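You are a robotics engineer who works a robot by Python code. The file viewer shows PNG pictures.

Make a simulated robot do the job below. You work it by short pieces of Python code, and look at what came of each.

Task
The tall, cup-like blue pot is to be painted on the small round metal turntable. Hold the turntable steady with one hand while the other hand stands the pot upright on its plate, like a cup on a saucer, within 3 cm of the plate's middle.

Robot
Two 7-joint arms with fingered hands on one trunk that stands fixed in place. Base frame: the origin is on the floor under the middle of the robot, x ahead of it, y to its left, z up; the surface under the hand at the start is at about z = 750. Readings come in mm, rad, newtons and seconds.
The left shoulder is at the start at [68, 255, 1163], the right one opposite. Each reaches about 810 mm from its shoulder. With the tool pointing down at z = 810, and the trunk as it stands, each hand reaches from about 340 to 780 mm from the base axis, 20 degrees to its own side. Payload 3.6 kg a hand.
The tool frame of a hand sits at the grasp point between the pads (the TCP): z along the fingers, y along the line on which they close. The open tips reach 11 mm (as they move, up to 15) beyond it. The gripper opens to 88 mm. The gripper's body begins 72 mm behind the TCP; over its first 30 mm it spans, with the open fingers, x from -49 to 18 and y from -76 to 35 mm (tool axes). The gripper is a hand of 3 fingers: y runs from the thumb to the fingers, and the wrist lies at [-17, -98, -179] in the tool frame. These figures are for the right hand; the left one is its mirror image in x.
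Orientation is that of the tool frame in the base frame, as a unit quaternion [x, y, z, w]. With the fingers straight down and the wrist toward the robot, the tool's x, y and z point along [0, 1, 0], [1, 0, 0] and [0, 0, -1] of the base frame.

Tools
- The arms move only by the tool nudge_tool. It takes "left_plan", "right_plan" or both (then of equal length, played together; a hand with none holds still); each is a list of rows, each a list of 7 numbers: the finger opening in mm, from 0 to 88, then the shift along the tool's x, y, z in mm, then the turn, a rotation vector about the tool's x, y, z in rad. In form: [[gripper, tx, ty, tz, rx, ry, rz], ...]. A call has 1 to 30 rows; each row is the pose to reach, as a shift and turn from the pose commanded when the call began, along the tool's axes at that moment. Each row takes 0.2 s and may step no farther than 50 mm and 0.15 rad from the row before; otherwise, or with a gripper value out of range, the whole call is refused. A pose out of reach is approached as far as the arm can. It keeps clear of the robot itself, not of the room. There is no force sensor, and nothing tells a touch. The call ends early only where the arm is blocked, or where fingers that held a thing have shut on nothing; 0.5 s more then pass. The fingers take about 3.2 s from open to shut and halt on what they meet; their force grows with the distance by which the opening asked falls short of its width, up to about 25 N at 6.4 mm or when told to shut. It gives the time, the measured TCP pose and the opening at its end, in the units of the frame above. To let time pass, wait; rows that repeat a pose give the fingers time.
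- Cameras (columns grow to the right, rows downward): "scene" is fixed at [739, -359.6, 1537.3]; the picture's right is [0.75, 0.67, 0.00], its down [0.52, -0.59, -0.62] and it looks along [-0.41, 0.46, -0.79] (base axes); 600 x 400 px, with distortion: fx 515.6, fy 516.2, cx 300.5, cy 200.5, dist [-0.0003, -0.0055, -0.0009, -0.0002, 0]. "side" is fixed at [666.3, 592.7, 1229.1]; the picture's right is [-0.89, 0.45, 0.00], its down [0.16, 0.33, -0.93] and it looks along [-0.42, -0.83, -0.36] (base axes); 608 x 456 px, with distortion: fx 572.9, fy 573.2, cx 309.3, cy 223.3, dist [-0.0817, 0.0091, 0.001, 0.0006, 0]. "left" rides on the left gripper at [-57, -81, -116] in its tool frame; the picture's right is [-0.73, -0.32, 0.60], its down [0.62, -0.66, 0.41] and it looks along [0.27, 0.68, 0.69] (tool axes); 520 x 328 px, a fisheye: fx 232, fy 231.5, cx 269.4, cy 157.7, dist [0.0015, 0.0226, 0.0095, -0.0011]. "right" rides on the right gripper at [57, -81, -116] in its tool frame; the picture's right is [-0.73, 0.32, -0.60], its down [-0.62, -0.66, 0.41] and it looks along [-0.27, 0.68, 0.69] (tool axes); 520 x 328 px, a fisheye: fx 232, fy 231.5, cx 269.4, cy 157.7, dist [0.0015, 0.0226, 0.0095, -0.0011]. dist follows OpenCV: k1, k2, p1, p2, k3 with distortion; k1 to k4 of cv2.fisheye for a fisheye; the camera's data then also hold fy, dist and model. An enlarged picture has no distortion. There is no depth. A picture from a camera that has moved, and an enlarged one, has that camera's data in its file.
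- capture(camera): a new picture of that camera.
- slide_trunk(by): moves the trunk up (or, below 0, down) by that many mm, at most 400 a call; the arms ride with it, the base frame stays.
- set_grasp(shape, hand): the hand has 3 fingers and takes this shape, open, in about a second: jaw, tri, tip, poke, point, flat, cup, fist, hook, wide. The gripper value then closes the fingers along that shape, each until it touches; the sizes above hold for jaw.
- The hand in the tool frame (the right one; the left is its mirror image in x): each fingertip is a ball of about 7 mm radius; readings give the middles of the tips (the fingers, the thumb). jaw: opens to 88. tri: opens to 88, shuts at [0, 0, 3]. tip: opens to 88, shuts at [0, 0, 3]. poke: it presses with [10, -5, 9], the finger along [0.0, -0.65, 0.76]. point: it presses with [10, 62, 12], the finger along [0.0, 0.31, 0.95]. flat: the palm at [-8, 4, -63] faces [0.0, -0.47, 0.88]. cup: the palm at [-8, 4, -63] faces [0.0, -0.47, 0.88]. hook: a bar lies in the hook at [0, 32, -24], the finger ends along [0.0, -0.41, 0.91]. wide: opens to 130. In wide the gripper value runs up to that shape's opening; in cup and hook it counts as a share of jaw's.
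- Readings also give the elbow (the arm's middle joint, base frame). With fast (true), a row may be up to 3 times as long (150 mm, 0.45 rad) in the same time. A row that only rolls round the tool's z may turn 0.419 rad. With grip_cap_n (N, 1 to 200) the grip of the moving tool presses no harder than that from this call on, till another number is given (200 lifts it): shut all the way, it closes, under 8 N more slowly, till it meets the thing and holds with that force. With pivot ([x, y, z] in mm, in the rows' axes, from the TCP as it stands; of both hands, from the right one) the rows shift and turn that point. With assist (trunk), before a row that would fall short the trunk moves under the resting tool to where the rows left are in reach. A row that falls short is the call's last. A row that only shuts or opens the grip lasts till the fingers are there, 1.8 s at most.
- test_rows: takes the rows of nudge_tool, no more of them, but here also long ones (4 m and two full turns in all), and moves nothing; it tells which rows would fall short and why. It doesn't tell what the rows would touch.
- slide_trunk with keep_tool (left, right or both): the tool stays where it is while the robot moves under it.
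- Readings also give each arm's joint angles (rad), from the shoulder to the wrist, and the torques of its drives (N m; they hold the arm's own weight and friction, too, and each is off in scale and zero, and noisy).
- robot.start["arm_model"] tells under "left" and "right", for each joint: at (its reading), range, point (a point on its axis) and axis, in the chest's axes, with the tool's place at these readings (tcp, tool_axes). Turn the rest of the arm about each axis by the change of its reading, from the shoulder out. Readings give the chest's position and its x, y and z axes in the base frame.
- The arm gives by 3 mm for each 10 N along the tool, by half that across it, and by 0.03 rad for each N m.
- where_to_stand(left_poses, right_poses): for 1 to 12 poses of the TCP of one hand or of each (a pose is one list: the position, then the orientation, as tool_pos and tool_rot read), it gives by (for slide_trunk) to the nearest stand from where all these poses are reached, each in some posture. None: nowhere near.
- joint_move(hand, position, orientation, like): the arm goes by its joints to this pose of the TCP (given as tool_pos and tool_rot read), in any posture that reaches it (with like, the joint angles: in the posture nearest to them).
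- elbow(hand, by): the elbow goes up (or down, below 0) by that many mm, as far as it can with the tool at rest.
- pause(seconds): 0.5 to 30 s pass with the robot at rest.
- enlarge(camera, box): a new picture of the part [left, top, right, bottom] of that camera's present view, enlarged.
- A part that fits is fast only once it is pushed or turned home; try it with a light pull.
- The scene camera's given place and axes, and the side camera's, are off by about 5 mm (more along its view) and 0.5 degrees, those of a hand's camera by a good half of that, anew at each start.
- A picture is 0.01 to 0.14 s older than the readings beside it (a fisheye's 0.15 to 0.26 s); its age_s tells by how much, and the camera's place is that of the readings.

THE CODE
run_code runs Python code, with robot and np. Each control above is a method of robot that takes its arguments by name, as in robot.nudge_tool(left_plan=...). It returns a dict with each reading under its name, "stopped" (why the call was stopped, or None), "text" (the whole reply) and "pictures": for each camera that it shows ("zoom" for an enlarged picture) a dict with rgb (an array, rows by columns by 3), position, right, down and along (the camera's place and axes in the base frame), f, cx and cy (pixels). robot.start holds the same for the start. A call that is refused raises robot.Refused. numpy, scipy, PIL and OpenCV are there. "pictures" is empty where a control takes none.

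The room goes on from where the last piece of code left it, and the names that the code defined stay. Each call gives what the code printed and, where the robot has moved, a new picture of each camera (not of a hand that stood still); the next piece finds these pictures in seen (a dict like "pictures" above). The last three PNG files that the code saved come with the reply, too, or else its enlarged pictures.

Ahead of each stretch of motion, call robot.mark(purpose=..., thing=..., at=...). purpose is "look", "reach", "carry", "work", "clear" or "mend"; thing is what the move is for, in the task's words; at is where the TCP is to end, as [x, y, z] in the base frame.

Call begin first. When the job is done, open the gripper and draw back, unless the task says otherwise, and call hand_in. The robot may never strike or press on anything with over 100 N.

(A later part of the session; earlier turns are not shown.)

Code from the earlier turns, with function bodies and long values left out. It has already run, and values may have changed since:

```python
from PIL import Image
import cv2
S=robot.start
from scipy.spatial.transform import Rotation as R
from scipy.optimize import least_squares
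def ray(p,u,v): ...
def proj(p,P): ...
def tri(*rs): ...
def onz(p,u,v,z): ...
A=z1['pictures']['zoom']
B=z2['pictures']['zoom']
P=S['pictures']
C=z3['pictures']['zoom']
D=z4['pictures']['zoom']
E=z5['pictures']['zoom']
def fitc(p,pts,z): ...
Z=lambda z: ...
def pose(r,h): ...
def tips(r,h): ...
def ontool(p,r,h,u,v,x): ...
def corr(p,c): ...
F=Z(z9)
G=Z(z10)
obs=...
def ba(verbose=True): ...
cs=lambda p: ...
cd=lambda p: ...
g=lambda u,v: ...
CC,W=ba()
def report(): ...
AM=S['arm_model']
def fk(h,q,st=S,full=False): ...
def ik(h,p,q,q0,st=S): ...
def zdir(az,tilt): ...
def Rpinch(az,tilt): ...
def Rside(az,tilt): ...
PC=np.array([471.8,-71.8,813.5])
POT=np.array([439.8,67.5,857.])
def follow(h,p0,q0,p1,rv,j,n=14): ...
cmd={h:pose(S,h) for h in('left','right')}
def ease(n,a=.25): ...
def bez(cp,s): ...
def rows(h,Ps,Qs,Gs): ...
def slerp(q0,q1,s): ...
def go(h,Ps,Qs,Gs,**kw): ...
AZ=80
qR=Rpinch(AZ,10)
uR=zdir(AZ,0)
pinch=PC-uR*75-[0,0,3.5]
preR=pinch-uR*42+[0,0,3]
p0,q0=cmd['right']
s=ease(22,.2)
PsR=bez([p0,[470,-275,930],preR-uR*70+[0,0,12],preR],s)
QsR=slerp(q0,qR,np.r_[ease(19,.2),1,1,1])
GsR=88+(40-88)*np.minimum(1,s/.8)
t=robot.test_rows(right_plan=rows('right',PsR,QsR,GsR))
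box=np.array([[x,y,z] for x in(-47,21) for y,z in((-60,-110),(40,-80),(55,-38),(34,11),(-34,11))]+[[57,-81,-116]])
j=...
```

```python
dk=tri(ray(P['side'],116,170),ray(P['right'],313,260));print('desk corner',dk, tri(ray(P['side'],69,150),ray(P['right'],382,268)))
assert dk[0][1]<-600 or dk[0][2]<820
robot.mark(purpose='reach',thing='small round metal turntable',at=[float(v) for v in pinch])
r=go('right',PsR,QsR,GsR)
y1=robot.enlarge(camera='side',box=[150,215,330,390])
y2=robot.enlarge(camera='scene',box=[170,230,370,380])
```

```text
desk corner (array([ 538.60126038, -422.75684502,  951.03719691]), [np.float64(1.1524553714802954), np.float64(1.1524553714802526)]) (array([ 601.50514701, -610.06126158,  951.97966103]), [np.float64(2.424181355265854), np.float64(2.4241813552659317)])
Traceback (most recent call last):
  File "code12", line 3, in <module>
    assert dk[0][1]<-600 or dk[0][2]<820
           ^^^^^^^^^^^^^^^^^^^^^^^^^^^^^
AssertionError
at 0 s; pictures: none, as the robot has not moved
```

```python
print([onz(P['side'],*uv,951).round() for uv in((116,170),(73,102),(0,184))])
def ddesk(X):
    X=np.atleast_2d(X);return np.linalg.norm(np.maximum(0,np.stack([535-X[:,0],X[:,1]+420,X[:,2]-955],1)),axis=1).min().round()
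j=np.array(S['right_joint angles'])
for p,q in zip(PsR,QsR):
    j,e=ik('right',p,q,j);pts=fk('right',j,full=True)[2];Bx=p+q.apply(box)
    print('hand',ddesk(Bx[:-1]),'cam',ddesk(Bx[-1]),'wrist',ddesk(pts[5]),'forearm',ddesk(np.linspace(pts[3],pts[5],10)))
```

```text
[array([ 539., -426.,  951.]), array([  538., -1258.,   951.]), array([ 729., -433.,  951.])]
hand 124.0 cam 311.0 wrist 327.0 forearm 264.0
hand 119.0 cam 308.0 wrist 322.0 forearm 265.0
hand 112.0 cam 302.0 wrist 314.0 forearm 263.0
hand 105.0 cam 293.0 wrist 302.0 forearm 260.0
hand 99.0 cam 281.0 wrist 286.0 forearm 254.0
hand 84.0 cam 267.0 wrist 269.0 forearm 247.0
hand 77.0 cam 251.0 wrist 252.0 forearm 238.0
hand 75.0 cam 234.0 wrist 233.0 forearm 226.0
hand 72.0 cam 215.0 wrist 215.0 forearm 212.0
hand 80.0 cam 195.0 wrist 196.0 forearm 196.0
hand 88.0 cam 175.0 wrist 179.0 forearm 179.0
hand 87.0 cam 155.0 wrist 162.0 forearm 162.0
hand 90.0 cam 135.0 wrist 148.0 forearm 148.0
hand 96.0 cam 118.0 wrist 138.0 forearm 138.0
hand 105.0 cam 105.0 wrist 132.0 forearm 132.0
hand 117.0 cam 100.0 wrist 131.0 forearm 131.0
hand 127.0 cam 103.0 wrist 135.0 forearm 135.0
hand 135.0 cam 110.0 wrist 140.0 forearm 140.0
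hand 143.0 cam 119.0 wrist 145.0 forearm 145.0
hand 150.0 cam 126.0 wrist 148.0 forearm 148.0
hand 154.0 cam 131.0 wrist 149.0 forearm 149.0
hand 155.0 cam 132.0 wrist 150.0 forearm 150.0
at 0 s; pictures: none, as the robot has not moved
```

```python
robot.mark(purpose='reach',thing='small round metal turntable',at=[float(v) for v in pinch])
r=go('right',PsR,QsR,GsR)
y1=robot.enlarge(camera='side',box=[150,215,330,390])
y2=robot.enlarge(camera='scene',box=[170,230,370,380])
```

```text
time_s: 5.5
left_tool_pos: [476.4, 183.9, 1117.6]
left_tool_rot: [0.707, 0.707, -0.001, -0.001]
left_width: 87.7
left_shape: jaw
left_fingertips: [[-9.6, 51.3, 3.3], [10.7, 51.4, 3.5], [0.1, -51.3, 1.2]]
left_joint angles: [1.461, 0.649, -0.787, 2.142, 1.044, -2.018, 1.093]
left_joint torques: [11.1, 0.42, 3.85, 0.29, -0.5, 0.1, 0.04]
left_elbow: [324.5, 424.9, 1123.5]
right_tool_pos: [449.8, -187.8, 813.8]
right_tool_rot: [0.764, -0.067, 0.054, -0.639]
right_width: 39.8
right_shape: jaw
right_fingertips: [[10.1, 27.4, 3.4], [-9.7, 26.1, 3.5], [-0.2, -27.7, 1.9]]
right_joint angles: [0.279, 0.672, -0.321, 1.841, 1.318, -1.307, 2.133]
right_joint torques: [6.08, 6.22, 3.78, 5.03, 0.5, 0.23, 0.07]
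right_elbow: [134.1, -439.4, 917.4]
right joints allow a turn about the tool's z of: [1.571, -1.222]
trunk travel left (down, up): [-307.0, 450.0]
chest position: [52.3, 0.2, 1164.4]
chest axes: [[0.9918, 0.0, -0.1277], [0.0, 1.0, 0.0002], [0.1277, -0.0002, 0.9918]]
err [-1.7 -0.8  0.8] [-0.003  0.004  0.002]
at 6 s; pictures: scene, right, side, 021_zoom.png, 022_zoom.png
```

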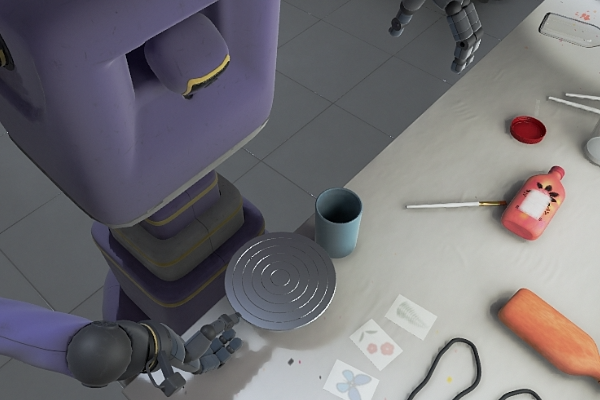

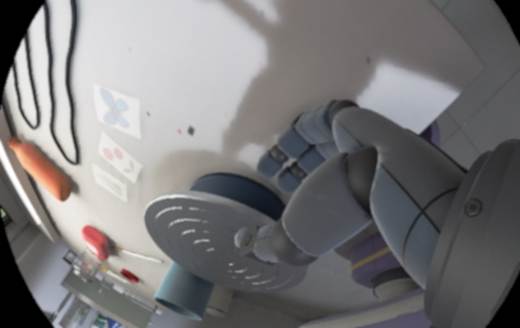

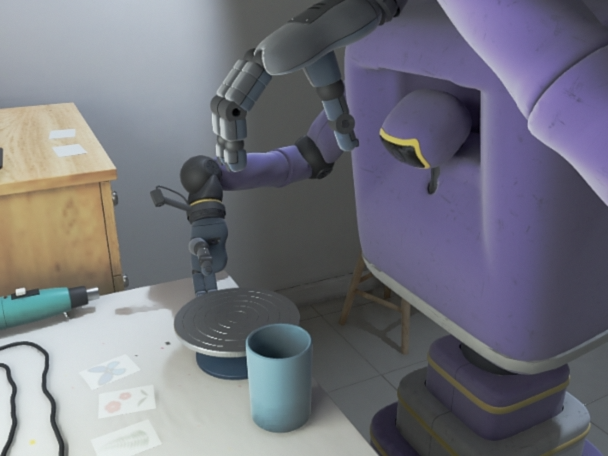

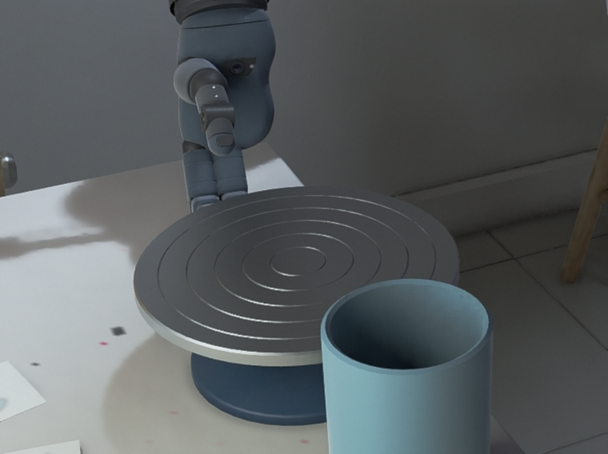

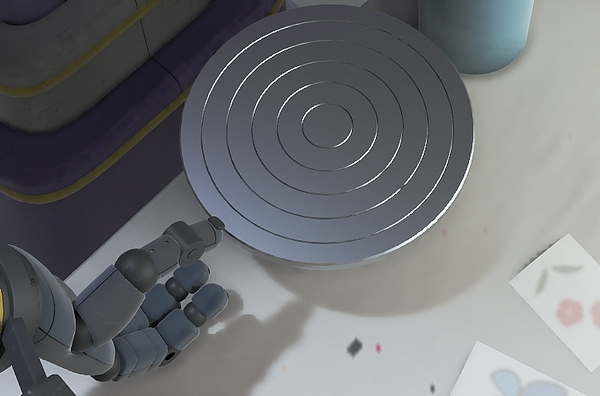

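```python
X,e=tri(ray(cd(Z(y1)),297.5,260.5),ray(cs(Z(y2)),327,126));print(X,e,X-PC)
print('base',fitc(cd(Z(y1)),[(192,375),(210,402),(250,420),(295,425),(322,423)],752))
print('tips',tips(r,'right'),proj(cd(Z(y1)),tips(r,'right')),proj(cs(Z(y2)),tips(r,'right')))
print('planned least gap of hand to old rim',min(np.hypot(*((p+q.apply(box))[:,:2]-PC[:2]).T).min() for p,q in zip(PsR,QsR))-87.5)
y3=robot.enlarge(camera='scene',box=[210,180,380,345])
y4=robot.enlarge(camera='right',box=[135,130,335,320])
y5=robot.enlarge(camera='side',box=[165,280,325,440])
print(y5.get('time_s'),proj(cs(Z(y3)),[X,POT]),proj(cd(Z(y5)),[X,POT]),proj(Z(y4),X))
```

```text
[442.02571613 -76.43969348 814.59805289] [np.float64(0.11057318856632257), np.float64(0.11057318856636021)] [-29.77428387  -4.63969348   1.09805289]
base (array([439.8, -77.8,  63. ]), np.float64(0.2))
tips [[ 459.40763001 -190.99991275  786.19956515]
 [ 439.96125941 -187.28142286  787.5230089 ]
 [ 450.84732796 -181.10614155  840.72648071]] [[208.29726535 220.3711935 ]
 [240.7066278  214.32288917]
 [221.43670348 143.80444125]] [[213.62690918 302.36084721]
 [194.37005153 275.18716974]
 [205.66724905 239.454478  ]]
planned least gap of hand to old rim 14.938686757374882
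None [[264.57174738 234.61585187]
 [404.19991214  61.9847574 ]] [[283.63964108 101.20450142]
 [402.73222607 171.415919  ]] [[254.02234989 289.39222637]]
at 6 s; pictures: 024_zoom.png, 025_zoom.png, 026_zoom.png
```

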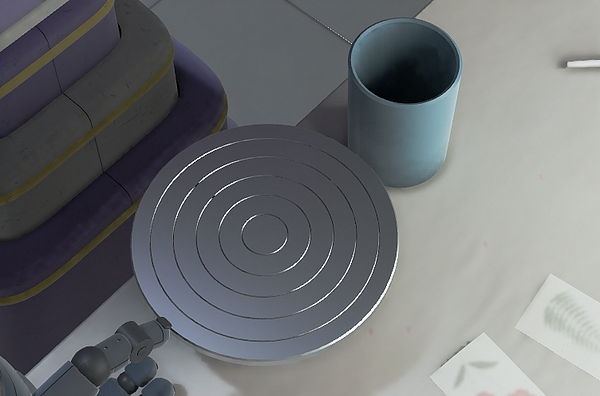

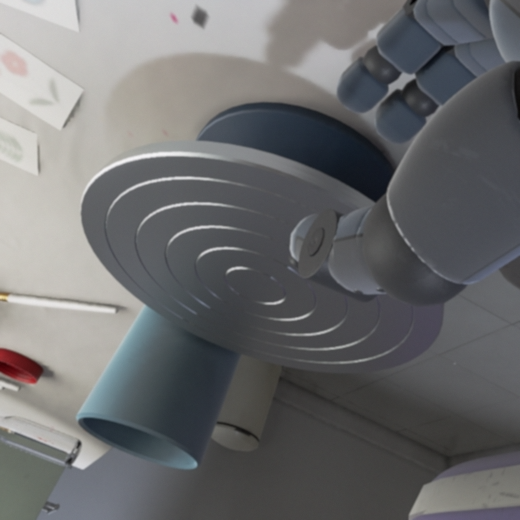

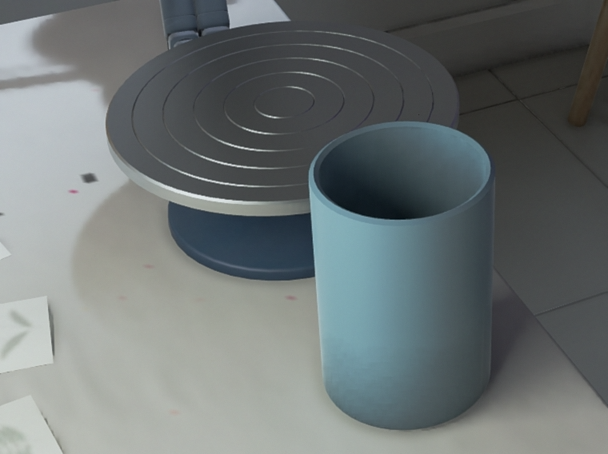

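```python
cr=lambda p:corr(p,CC['right']);cl=lambda p:corr(p,CC['left'])
X,e=tri(ray(cd(Z(y5)),284.5,102),ray(cs(Z(y3)),264.5,234.5),ray(cr(Z(y4)),256,285.5));print(X,e)
assert np.linalg.norm(X-[442,-76.5,814])<3
PC=X.copy()
qR=Rpinch(88,10);uR=zdir(88,0)
pinch=PC-uR*75-[0,0,4.5]
p0,q0=cmd['right'];s=ease(7,.35)
Ps=list(bez([p0,pinch-uR*20,pinch],s));Qs=slerp(q0,qR,s);Gs=list(40-8*s)
Ps+=[pinch];Qs+=[qR];Gs+=[0]
robot.mark(purpose='reach',thing='small round metal turntable',at=[float(v) for v in pinch])
r=go('right',Ps,Qs,Gs,grip_cap_n=15)
y1=robot.enlarge(camera='side',box=[165,260,325,400])
y2=robot.enlarge(camera='scene',box=[190,220,370,370])
y4=robot.enlarge(camera='right',box=[135,120,335,320])
print(proj(cd(Z(y1)),PC),proj(cs(Z(y2)),PC),tips(r,'right'))
```

```text
[441.97004538 -76.40459355 813.43724597] [np.float64(0.6635109306199805), np.float64(0.6283892577012247), np.float64(1.1583457146354372)]
time_s: 9.5
left_tool_pos: [476.4, 184.1, 1117.5]
left_tool_rot: [0.707, 0.707, -0.001, -0.001]
left_width: 87.7
left_shape: jaw
left_fingertips: [[-9.6, 51.3, 3.3], [10.7, 51.4, 3.5], [0.1, -51.3, 1.2]]
left_joint angles: [1.461, 0.649, -0.787, 2.142, 1.044, -2.018, 1.093]
left_joint torques: [11.08, 0.43, 4.03, 0.23, -0.44, 0.11, 0.07]
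left_elbow: [324.5, 424.9, 1123.5]
right_tool_pos: [439.0, -151.6, 810.4]
right_tool_rot: [0.766, -0.014, 0.01, -0.643]
right_width: 7.2
right_shape: jaw
right_fingertips: [[9.6, 11.8, 2.9], [-9.8, 11.6, 3.2], [-0.7, -6.3, 1.1]]
right_joint angles: [0.342, 0.621, -0.405, 1.817, 1.316, -1.36, 2.07]
right_joint torques: [7.06, 4.94, 3.6, 4.54, 0.39, 0.21, 0.08]
right_elbow: [149.1, -428.2, 915.2]
right joints allow a turn about the tool's z of: [1.571, -1.222]
trunk travel left (down, up): [-307.0, 450.0]
chest position: [52.3, 0.3, 1164.4]
chest axes: [[0.9918, 0.0, -0.1277], [0.0, 1.0, 0.0001], [0.1277, -0.0001, 0.9918]]
err [-0.4 -0.2  1.5] [0.    0.003 0.001]
[[279.83774954 182.76258777]] [[300.68210997 153.45561203]] [[ 448.5896232  -151.11757989  798.25025112]
 [ 429.21281118 -150.12242227  798.44727232]
 [ 438.39112954 -149.40258041  816.41586435]]
at 10 s; pictures: scene, right, side, 028_zoom.png, 029_zoom.png, 030_zoom.png
```

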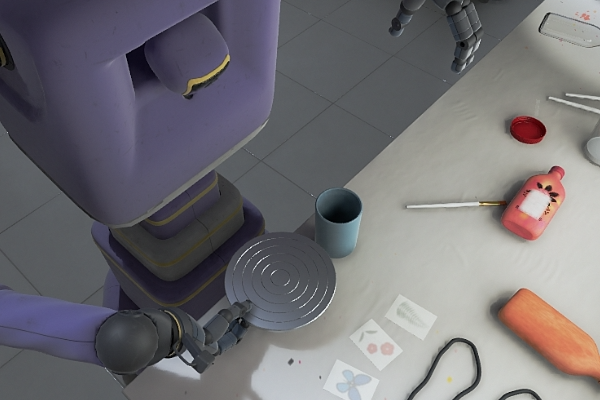

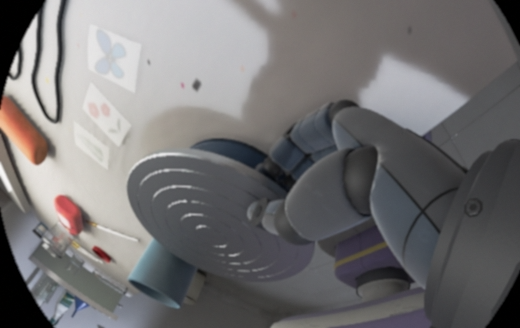

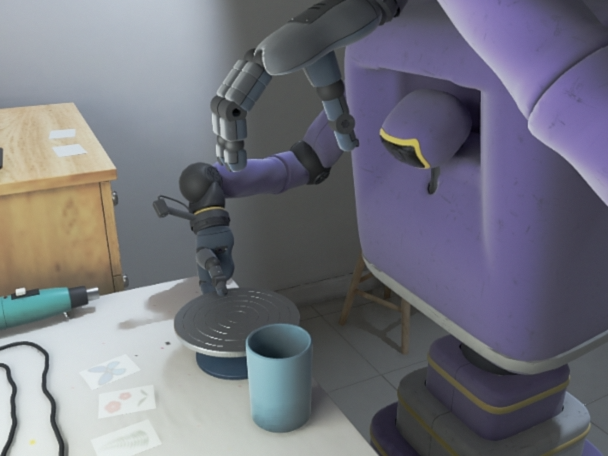

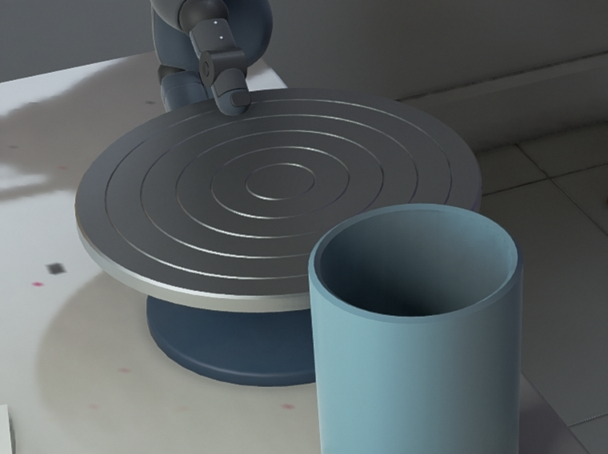

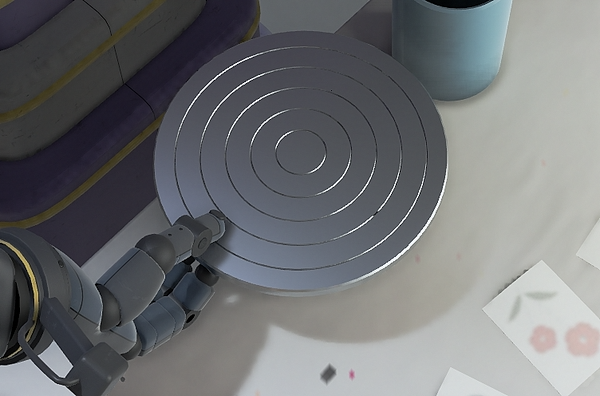

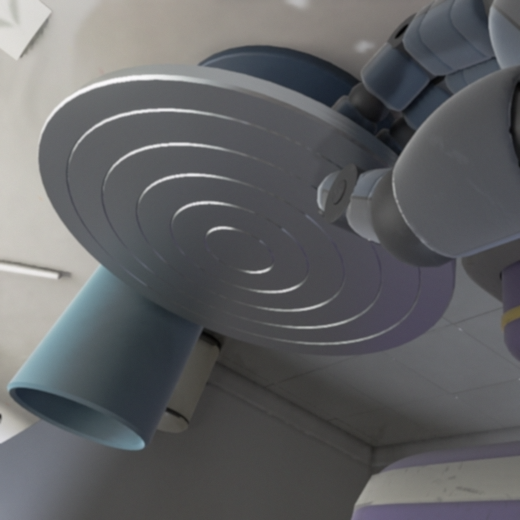

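```python
qL=Rside(-90,20);uL=zdir(-90,0)
grasp=np.array([POT[0],POT[1]+4,822.])
preL=grasp-uL*68+[0,0,14]
p0,q0=cmd['left'];s=ease(17,.22)
Ps=bez([p0,[460,215,960],preL-uL*75+[0,0,25],preL],s);Qs=slerp(q0,qL,np.r_[ease(14,.22),1,1,1]);Gs=[88]*17
t=robot.test_rows(left_plan=rows('left',list(Ps)+[grasp,grasp+[0,0,85],[442,-72,907],[442,-72,884]],Qs+[qL]*4,Gs+[88]*4));print(t['text'])
assert 'every row is in reach' in t['text']
robot.mark(purpose='reach',thing='tall, cup-like blue pot',at=[float(v) for v in grasp])
r=go('left',Ps,Qs,Gs)
y1=robot.enlarge(camera='side',box=[190,280,400,450])
y2=robot.enlarge(camera='scene',box=[250,150,430,300])
y4=robot.enlarge(camera='left',box=[220,110,420,320])
print(proj(cd(Z(y1)),[PC,POT]),proj(cs(Z(y2)),[PC,POT]),proj(cl(Z(y4)),[PC,POT]),tips(r,'left'))
```

```text
every row is in reach
left fingertips at the last pose, as now bent (base frame): [[493.0, -77.0, 893.0], [493.0, -70.0, 874.0], [391.0, -71.0, 884.0]]
time_s: 13.9
left_tool_pos: [440.8, 143.3, 836.3]
left_tool_rot: [0.579, 0.579, -0.406, 0.406]
left_width: 87.7
left_shape: jaw
left_fingertips: [[-9.6, 51.3, 3.3], [10.7, 51.4, 3.5], [0.1, -51.3, 1.2]]
left_joint angles: [0.152, 0.801, -0.555, 1.908, 1.653, -0.311, 0.33]
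left_joint torques: [5.96, 5.33, 3.06, 5.05, -0.04, 0.27, 0.04]
left_elbow: [96.6, 467.4, 936.3]
right_tool_pos: [438.9, -151.6, 810.3]
right_tool_rot: [0.766, -0.015, 0.011, -0.643]
right_width: 6.6
right_shape: jaw
right_fingertips: [[9.6, 11.8, 2.9], [-9.8, 11.6, 3.2], [-0.3, -7.7, 1.5]]
right_joint angles: [0.342, 0.621, -0.407, 1.813, 1.316, -1.36, 2.068]
right_joint torques: [7.51, 4.8, 3.57, 4.55, 0.47, 0.26, 0.09]
right_elbow: [149.1, -428.2, 915.2]
left joints allow a turn about the tool's z of: [0.0, 0.0]
trunk travel left (down, up): [-307.0, 450.0]
chest position: [50.4, 0.1, 1164.6]
chest axes: [[0.9919, 0.0, -0.127], [0.0, 1.0, -0.0001], [0.127, 0.0001, 0.9919]]
err [1.  3.8 0.3] [-0.001  0.     0.   ]
[[151.87716519  97.20330981]
 [263.86172807 161.44441375]] [[142.15467702 338.16106512]
 [295.71432068 147.38386276]] [[372.47586191 223.54146641]
 [292.74314192 163.46425767]] [[492.1        136.92622876 844.20095185]
 [492.2        143.65557624 825.04773065]
 [389.5        142.20589429 835.79707585]]
at 14 s; pictures: scene, left, side, 034_zoom.png, 035_zoom.png, 036_zoom.png
```

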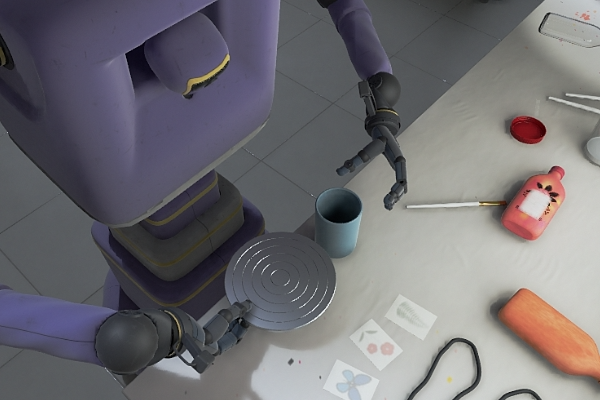

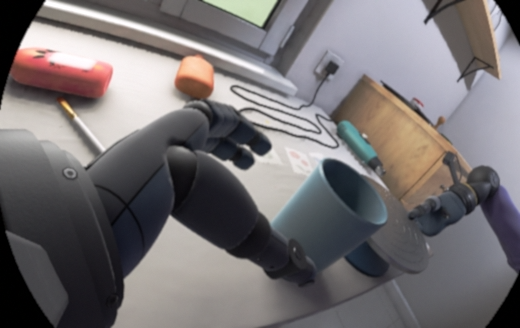

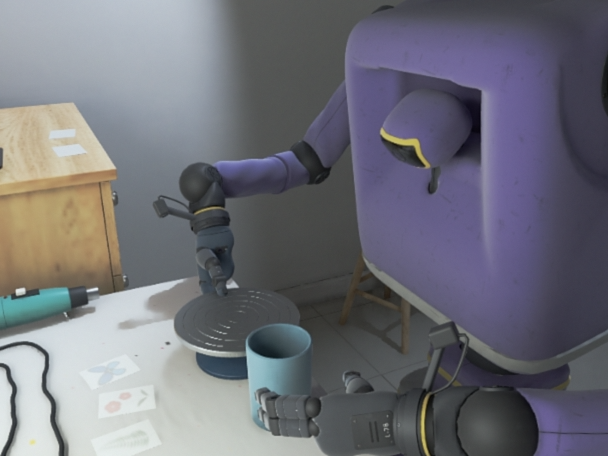

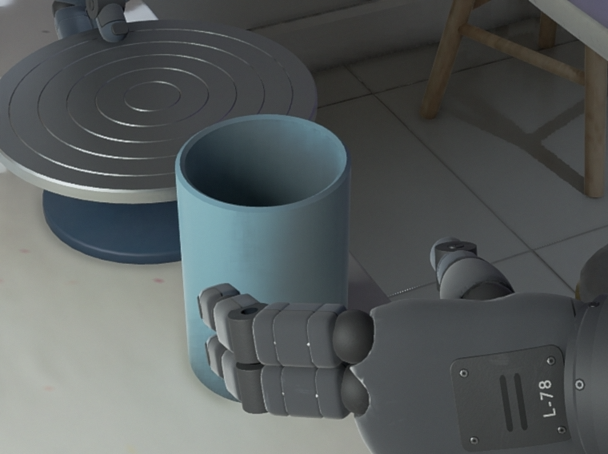

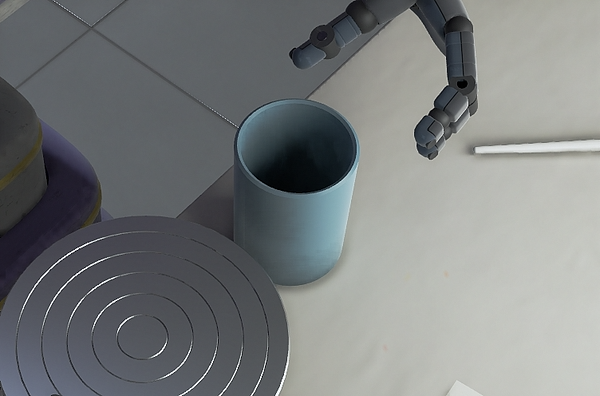

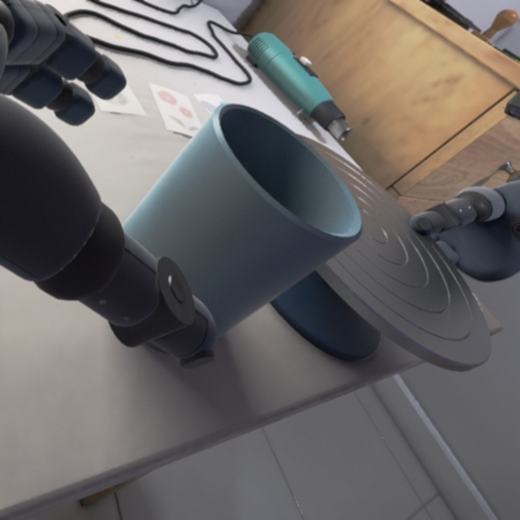

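```python
def circ(c,rad,n=60):
    a=np.linspace(0,2*np.pi,n,endpoint=False);return np.array(c)+rad*np.stack([np.cos(a),np.sin(a),0*a],1)
def over(p,sets,k=2):
    im=cv2.resize(np.ascontiguousarray(p['rgb']),None,fx=k,fy=k,interpolation=cv2.INTER_CUBIC)
    for X,col in sets:
        for u,v in proj(p,X):
            if abs(u)<5e3 and abs(v)<5e3: cv2.circle(im,(int(round((u+.5)*k-.5)),int(round((v+.5)*k-.5))),2,col,-1)
    return im
sets=[(circ(POT,38.8),(255,0,0)),(circ(PC,87.3),(0,255,0)),(tips(r,'left'),(255,255,0)),(tips(r,'right'),(255,255,0)),([PC],(0,255,0))]
Image.fromarray(over(cl(Z(y4)),sets)).save('a.png');Image.fromarray(over(cs(Z(y2)),sets)).save('b.png');Image.fromarray(over(cd(Z(y1)),sets)).save('c.png')
print(Z(y4)['position'],r['pictures']['left']['position'] if 'left' in r['pictures'] else None, seen['left']['position'])
```

```text
[358.7 231.3 928.9] None [358.7 231.3 928.9]
at 14 s; pictures: a.png, b.png, c.png
```

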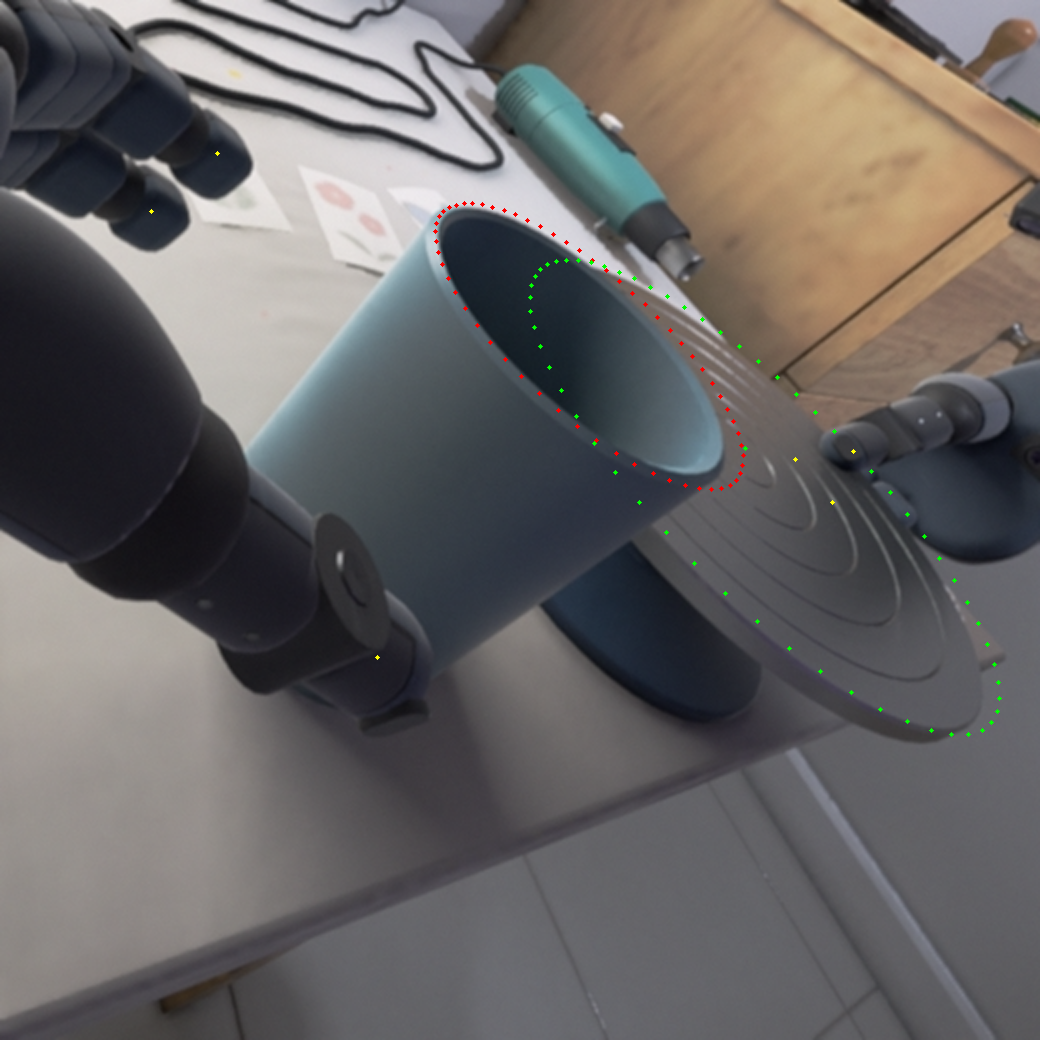

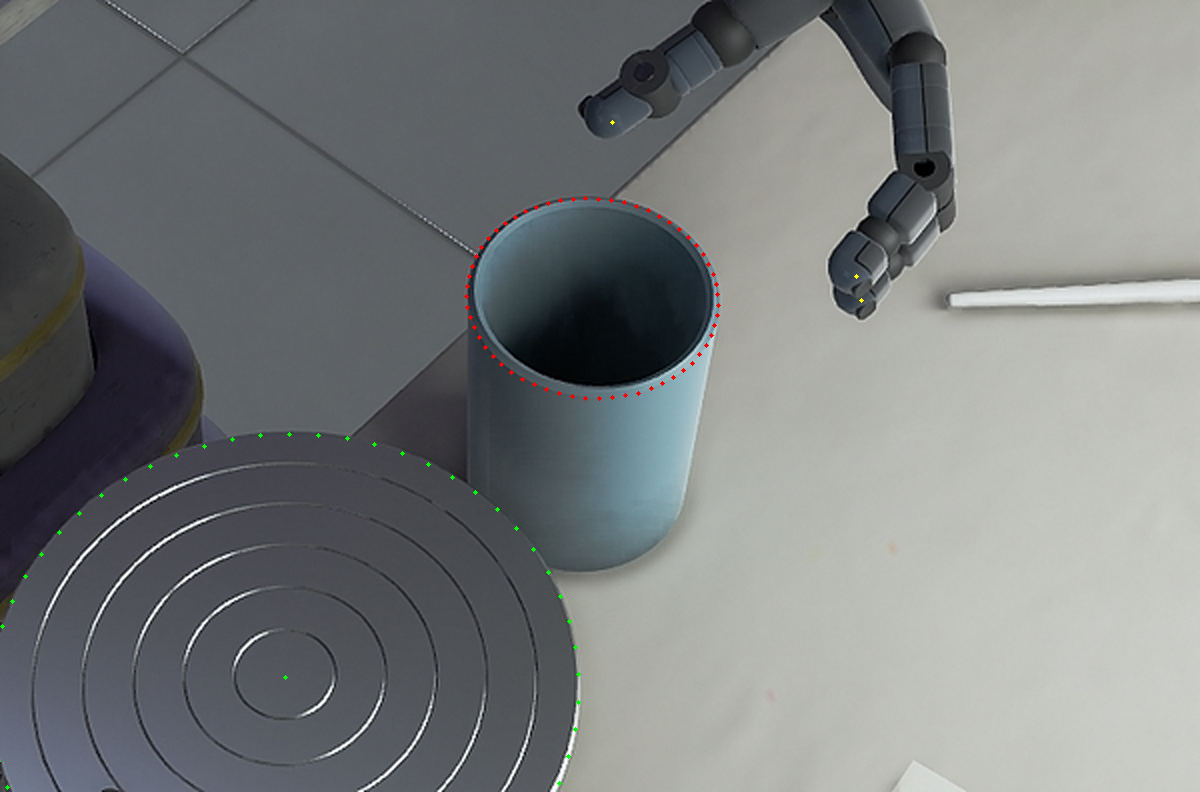

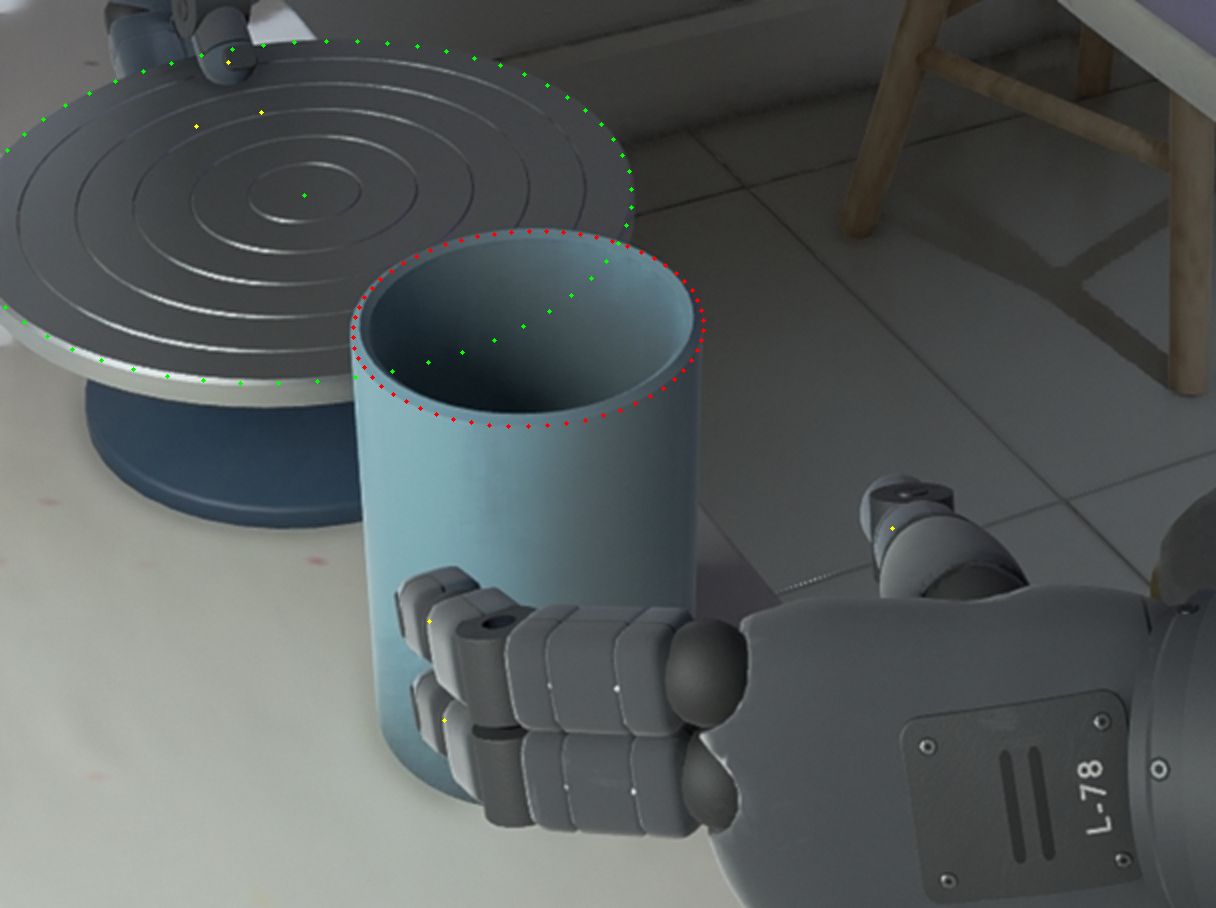

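```python
pp=[((u+.5)/2-.5,(v+.5)/2-.5) for u,v in [(428,240),(443,208),(470,205),(560,245),(650,315),(705,390),(724,445),(712,475),(680,484),(600,455),(500,370),(445,295)]]
for z in (854,856,858): print(z,fitc(cl(Z(y4)),pp,z),fitc(Z(y4),pp,z))
p,q=pose(r,'left');print(q.inv().apply(Z(y4)['position']-p))
TLn=tips(r,'left')
print('thumb seen',onz(cs(Z(y2)),303.5,57.5,TLn[2,2]),TLn[2],'index',onz(cs(Z(y2)),426.5,134,TLn[0,2]),TLn[0])
```

```text
854 (array([442.8,  65.3,  39.5]), np.float64(2.5)) (array([444.3,  62.3,  40. ]), np.float64(2.6))
856 (array([440.5,  69.8,  38.4]), np.float64(2.4)) (array([442. ,  66.9,  38.9]), np.float64(2.5))
858 (array([438.3,  74.3,  37.3]), np.float64(2.4)) (array([439.7,  71.4,  37.9]), np.float64(2.5))
[ -57.07134061  -82.1        -114.28745373]
thumb seen [386.61812006 143.47325232 835.79707585] [389.5        142.20589429 835.79707585] index [489.68806505 138.81452557 844.20095185] [492.1        136.92622876 844.20095185]
at 14 s; pictures: none, as the robot has not moved
```

```python
grasp=np.array([441.,69.,822.])
p0,q0=cmd['left'];s=ease(7,.35)
robot.mark(purpose='reach',thing='tall, cup-like blue pot',at=[float(v) for v in grasp])
r=go('left',bez([p0,grasp],s),[qL]*7,[88]*7)
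y1=robot.enlarge(camera='side',box=[190,280,400,450])
y2=robot.enlarge(camera='scene',box=[250,150,430,300])
print(proj(cd(Z(y1)),[PC,POT]),proj(cs(Z(y2)),[PC,POT]),tips(r,'left'))
```

```text
time_s: 15.9
left_tool_pos: [440.7, 70.2, 822.6]
left_tool_rot: [0.579, 0.579, -0.406, 0.406]
left_width: 87.7
left_shape: jaw
left_fingertips: [[-9.6, 51.3, 3.3], [10.7, 51.4, 3.5], [0.1, -51.3, 1.2]]
left_joint angles: [0.19, 0.597, -0.627, 1.885, 1.154, -0.335, 0.686]
left_joint torques: [6.15, 2.46, 2.26, 5.22, -0.03, 0.49, -0.03]
left_elbow: [107.8, 416.4, 897.1]
right_tool_pos: [438.9, -151.6, 810.3]
right_tool_rot: [0.766, -0.014, 0.01, -0.643]
right_width: 7.3
right_shape: jaw
right_fingertips: [[9.6, 11.8, 2.9], [-9.8, 11.6, 3.2], [-0.1, -6.7, 2.1]]
right_joint angles: [0.344, 0.62, -0.407, 1.813, 1.316, -1.36, 2.068]
right_joint torques: [7.27, 4.8, 3.63, 4.75, 0.34, 0.18, 0.11]
right_elbow: [149.1, -428.2, 915.2]
left joints allow a turn about the tool's z of: [0.0, -2.618]
trunk travel left (down, up): [-307.0, 450.0]
chest position: [50.5, -0.1, 1164.5]
chest axes: [[0.9919, 0.0, -0.127], [0.0, 1.0, 0.0], [0.127, 0.0, 0.9919]]
err [-0.3  1.2  0.6] [-0.001  0.    -0.   ]
[[151.87716519  97.20330981]
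 [263.86172807 161.44441375]] [[142.15467702 338.16106512]
 [295.71432068 147.38386276]] [[492.          63.82622876 830.50095185]
 [492.1         70.55557624 811.34773065]
 [389.4         69.10589429 822.09707585]]
at 16 s; pictures: scene, left, side, 039_zoom.png, 040_zoom.png
```

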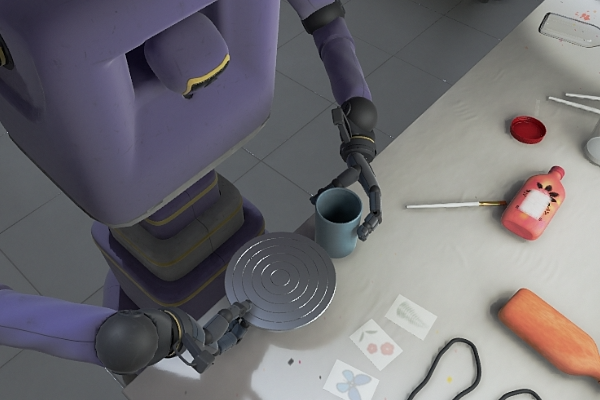

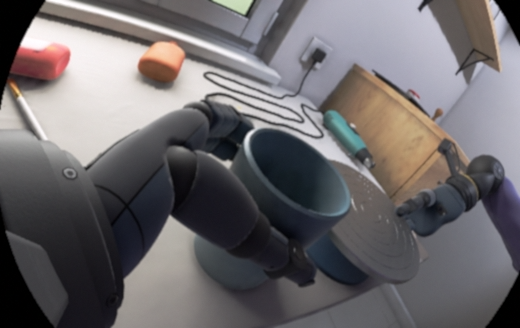

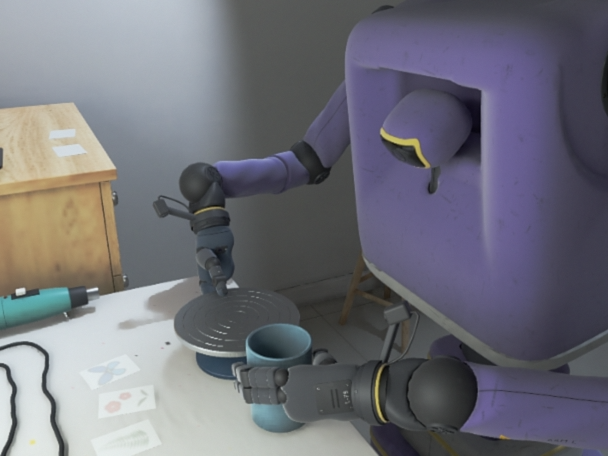

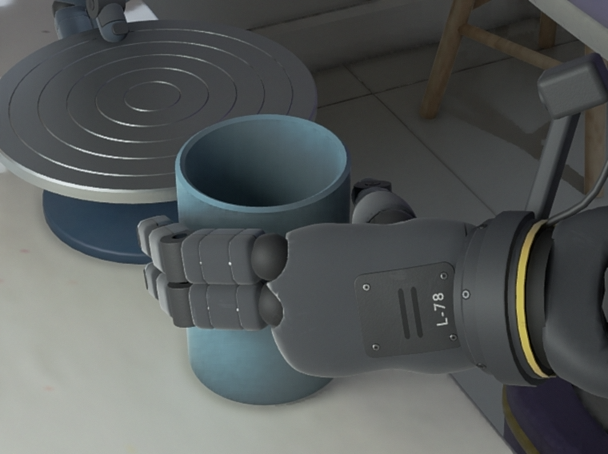

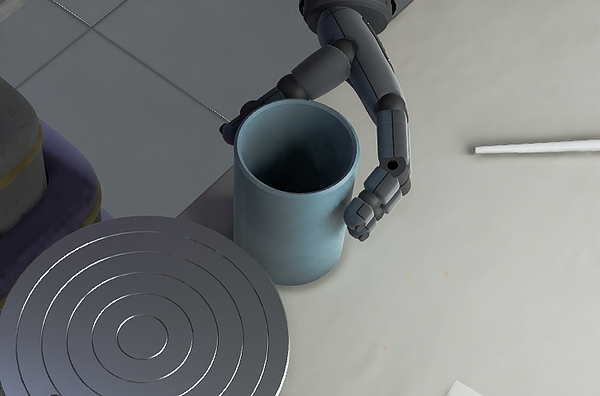

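```python
robot.mark(purpose='reach',thing='tall, cup-like blue pot',at=[float(v) for v in grasp])
r=go('left',[grasp],[qL],[0],grip_cap_n=25)
rg=r
y1=robot.enlarge(camera='side',box=[190,280,400,450])
y2=robot.enlarge(camera='scene',box=[250,150,430,300])
y4=robot.enlarge(camera='left',box=[180,100,380,300])
print(tips(r,'left'))
```

```text
time_s: 17.1
left_tool_pos: [440.6, 70.3, 822.8]
left_tool_rot: [0.579, 0.579, -0.406, 0.406]
left_width: 72.8
left_shape: jaw
left_fingertips: [[-10.1, 42.7, 4.0], [9.6, 42.8, 4.1], [0.0, -42.2, 3.6]]
left_joint angles: [0.19, 0.597, -0.628, 1.885, 1.155, -0.335, 0.684]
left_joint torques: [5.88, 3.31, 2.82, 5.66, 0.04, 0.62, -0.05]
left_elbow: [107.8, 416.4, 897.1]
right_tool_pos: [438.8, -151.5, 810.3]
right_tool_rot: [0.766, -0.015, 0.011, -0.643]
right_width: 7.3
right_shape: jaw
right_fingertips: [[9.6, 11.8, 2.9], [-9.8, 11.6, 3.2], [-0.1, -6.7, 2.1]]
right_joint angles: [0.344, 0.62, -0.407, 1.813, 1.316, -1.36, 2.068]
right_joint torques: [7.27, 5.27, 3.81, 4.51, 0.35, 0.19, 0.09]
right_elbow: [149.1, -428.2, 915.2]
left joints allow a turn about the tool's z of: [0.0, -2.618]
trunk travel left (down, up): [-307.0, 450.0]
chest position: [50.3, -0.1, 1164.5]
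chest axes: [[0.9919, 0.0, -0.1269], [0.0, 1.0, 0.0], [0.1269, 0.0, 0.9919]]
err [-0.4  1.3  0.8] [-0.001  0.    -0.   ]
[[483.3         63.09774415 830.9324972 ]
 [483.4         69.71665224 812.37744247]
 [398.4         66.91545562 821.57327292]]
at 17 s; pictures: scene, left, side, 043_zoom.png, 044_zoom.png, 045_zoom.png
```

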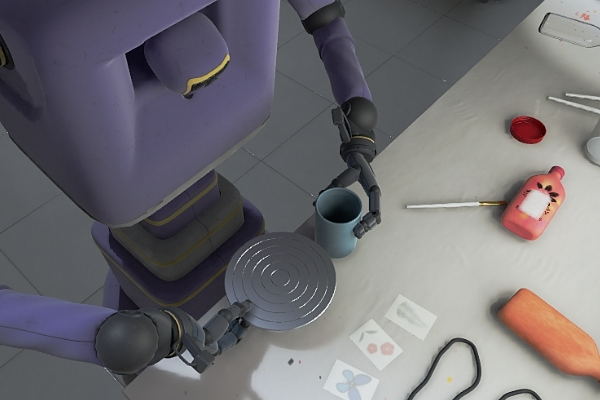

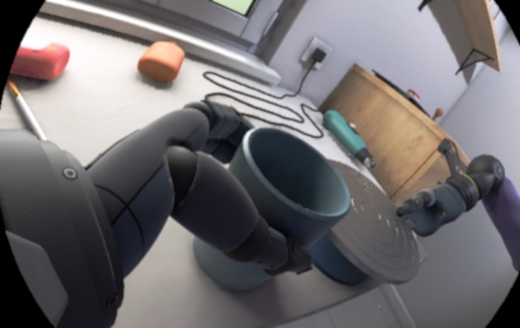

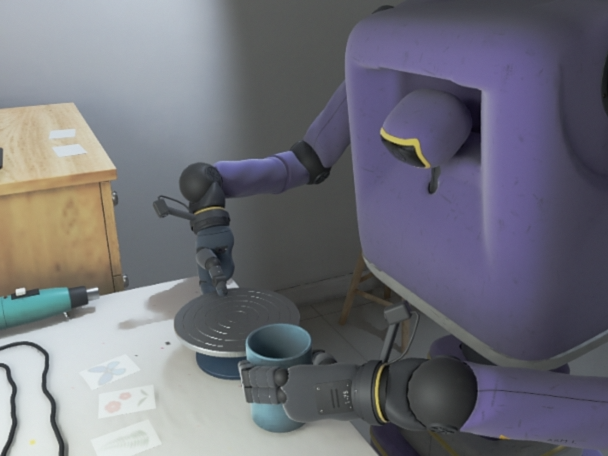

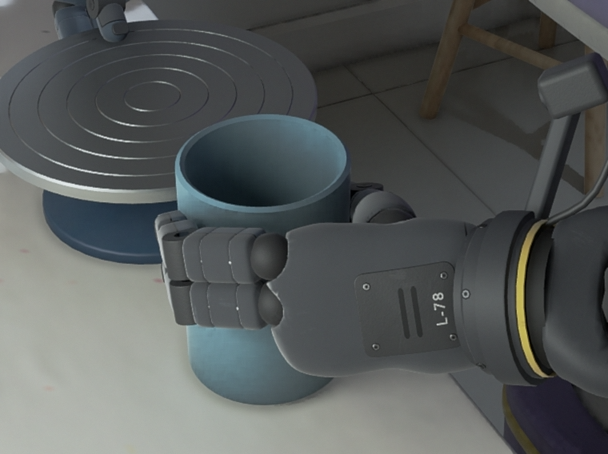

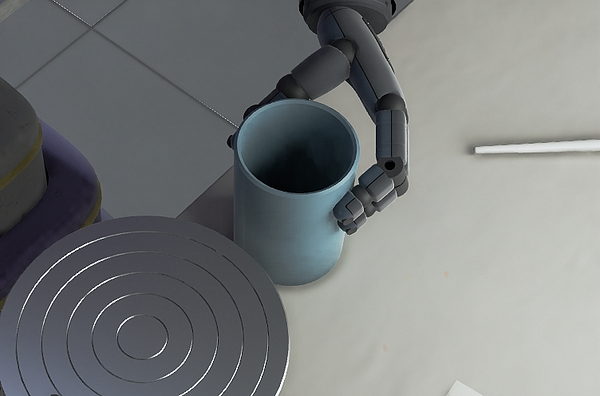

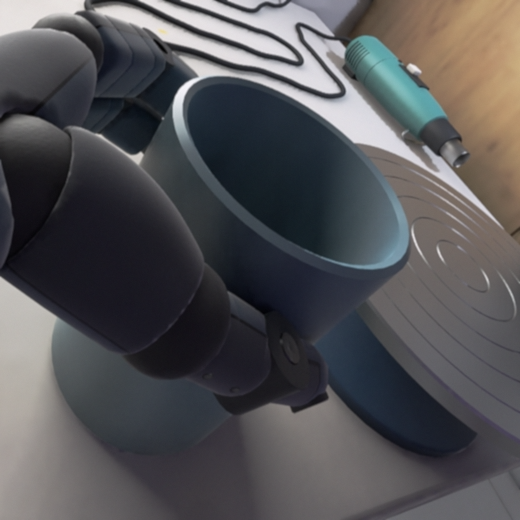

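```python
ref=Z(y4)
dxy=np.r_[PC[:2]-POT[:2],0];H=62.
place=grasp+dxy+[0,0,H]
up=np.array([0,0,1.])
seg=np.vstack([np.linspace(grasp,grasp+up*50,60)[:-1],bez([grasp+up*50,grasp+up*118,place+up*52,place+up*12],np.linspace(0,1,200))])
L=np.r_[0,np.cumsum(np.linalg.norm(np.diff(seg,axis=0),axis=1))];s=ease(16,.25)
Ps=np.stack([np.interp(s*L[-1],L,seg[:,k]) for k in range(3)],1)
print((Ps-grasp).round())
d=Ps-grasp;assert np.all((d[:,1]>-8)|(d[:,2]>H+10))
robot.mark(purpose='carry',thing='tall, cup-like blue pot',at=[float(v) for v in place])
r=go('left',Ps,[qL]*16,[0]*16)
y1=robot.enlarge(camera='side',box=[150,210,350,380])
y2=robot.enlarge(camera='scene',box=[195,190,375,340])
y4=robot.enlarge(camera='left',box=[180,100,380,300])
```

```text
[[   0.    0.    2.]
 [   0.    0.   10.]
 [   0.    0.   22.]
 [   0.    0.   39.]
 [   0.   -1.   58.]
 [   0.   -9.   76.]
 [   0.  -23.   88.]
 [   1.  -41.   97.]
 [   1.  -59.  101.]
 [   1.  -79.  103.]
 [   1.  -98.  102.]
 [   2. -117.   98.]
 [   2. -132.   91.]
 [   2. -141.   83.]
 [   2. -144.   76.]
 [   2. -144.   74.]]
time_s: 20.6
left_tool_pos: [442.4, -73.9, 895.5]
left_tool_rot: [0.579, 0.579, -0.406, 0.406]
left_width: 71.5
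left_shape: jaw
left_fingertips: [[-10.1, 42.7, 4.0], [9.6, 42.8, 4.1], [0.0, -42.2, 3.6]]
left_joint angles: [0.302, 0.192, -0.719, 1.957, 0.415, -0.661, 1.225]
left_joint torques: [7.45, -2.52, 1.63, 7.35, 0.13, 1.16, 0.05]
left_elbow: [143.4, 297.8, 858.8]
right_tool_pos: [439.0, -151.6, 810.2]
right_tool_rot: [0.766, -0.016, 0.012, -0.643]
right_width: 7.3
right_shape: jaw
right_fingertips: [[9.6, 11.8, 2.9], [-9.8, 11.6, 3.2], [0.2, -7.9, 1.3]]
right_joint angles: [0.342, 0.62, -0.407, 1.813, 1.316, -1.36, 2.07]
right_joint torques: [7.18, 4.85, 3.85, 4.34, 0.23, 0.13, 0.09]
right_elbow: [149.1, -428.2, 915.2]
left joints allow a turn about the tool's z of: [5.585, -0.698]
trunk travel left (down, up): [-307.0, 450.0]
chest position: [51.6, -0.6, 1164.1]
chest axes: [[0.9919, 0.0, -0.1272], [0.0, 1.0, 0.0004], [0.1272, -0.0004, 0.9919]]
err [-0.8  1.  -0.5] [-0.001  0.    -0.   ]
at 21 s; pictures: scene, left, side, 048_zoom.png, 049_zoom.png, 050_zoom.png
```

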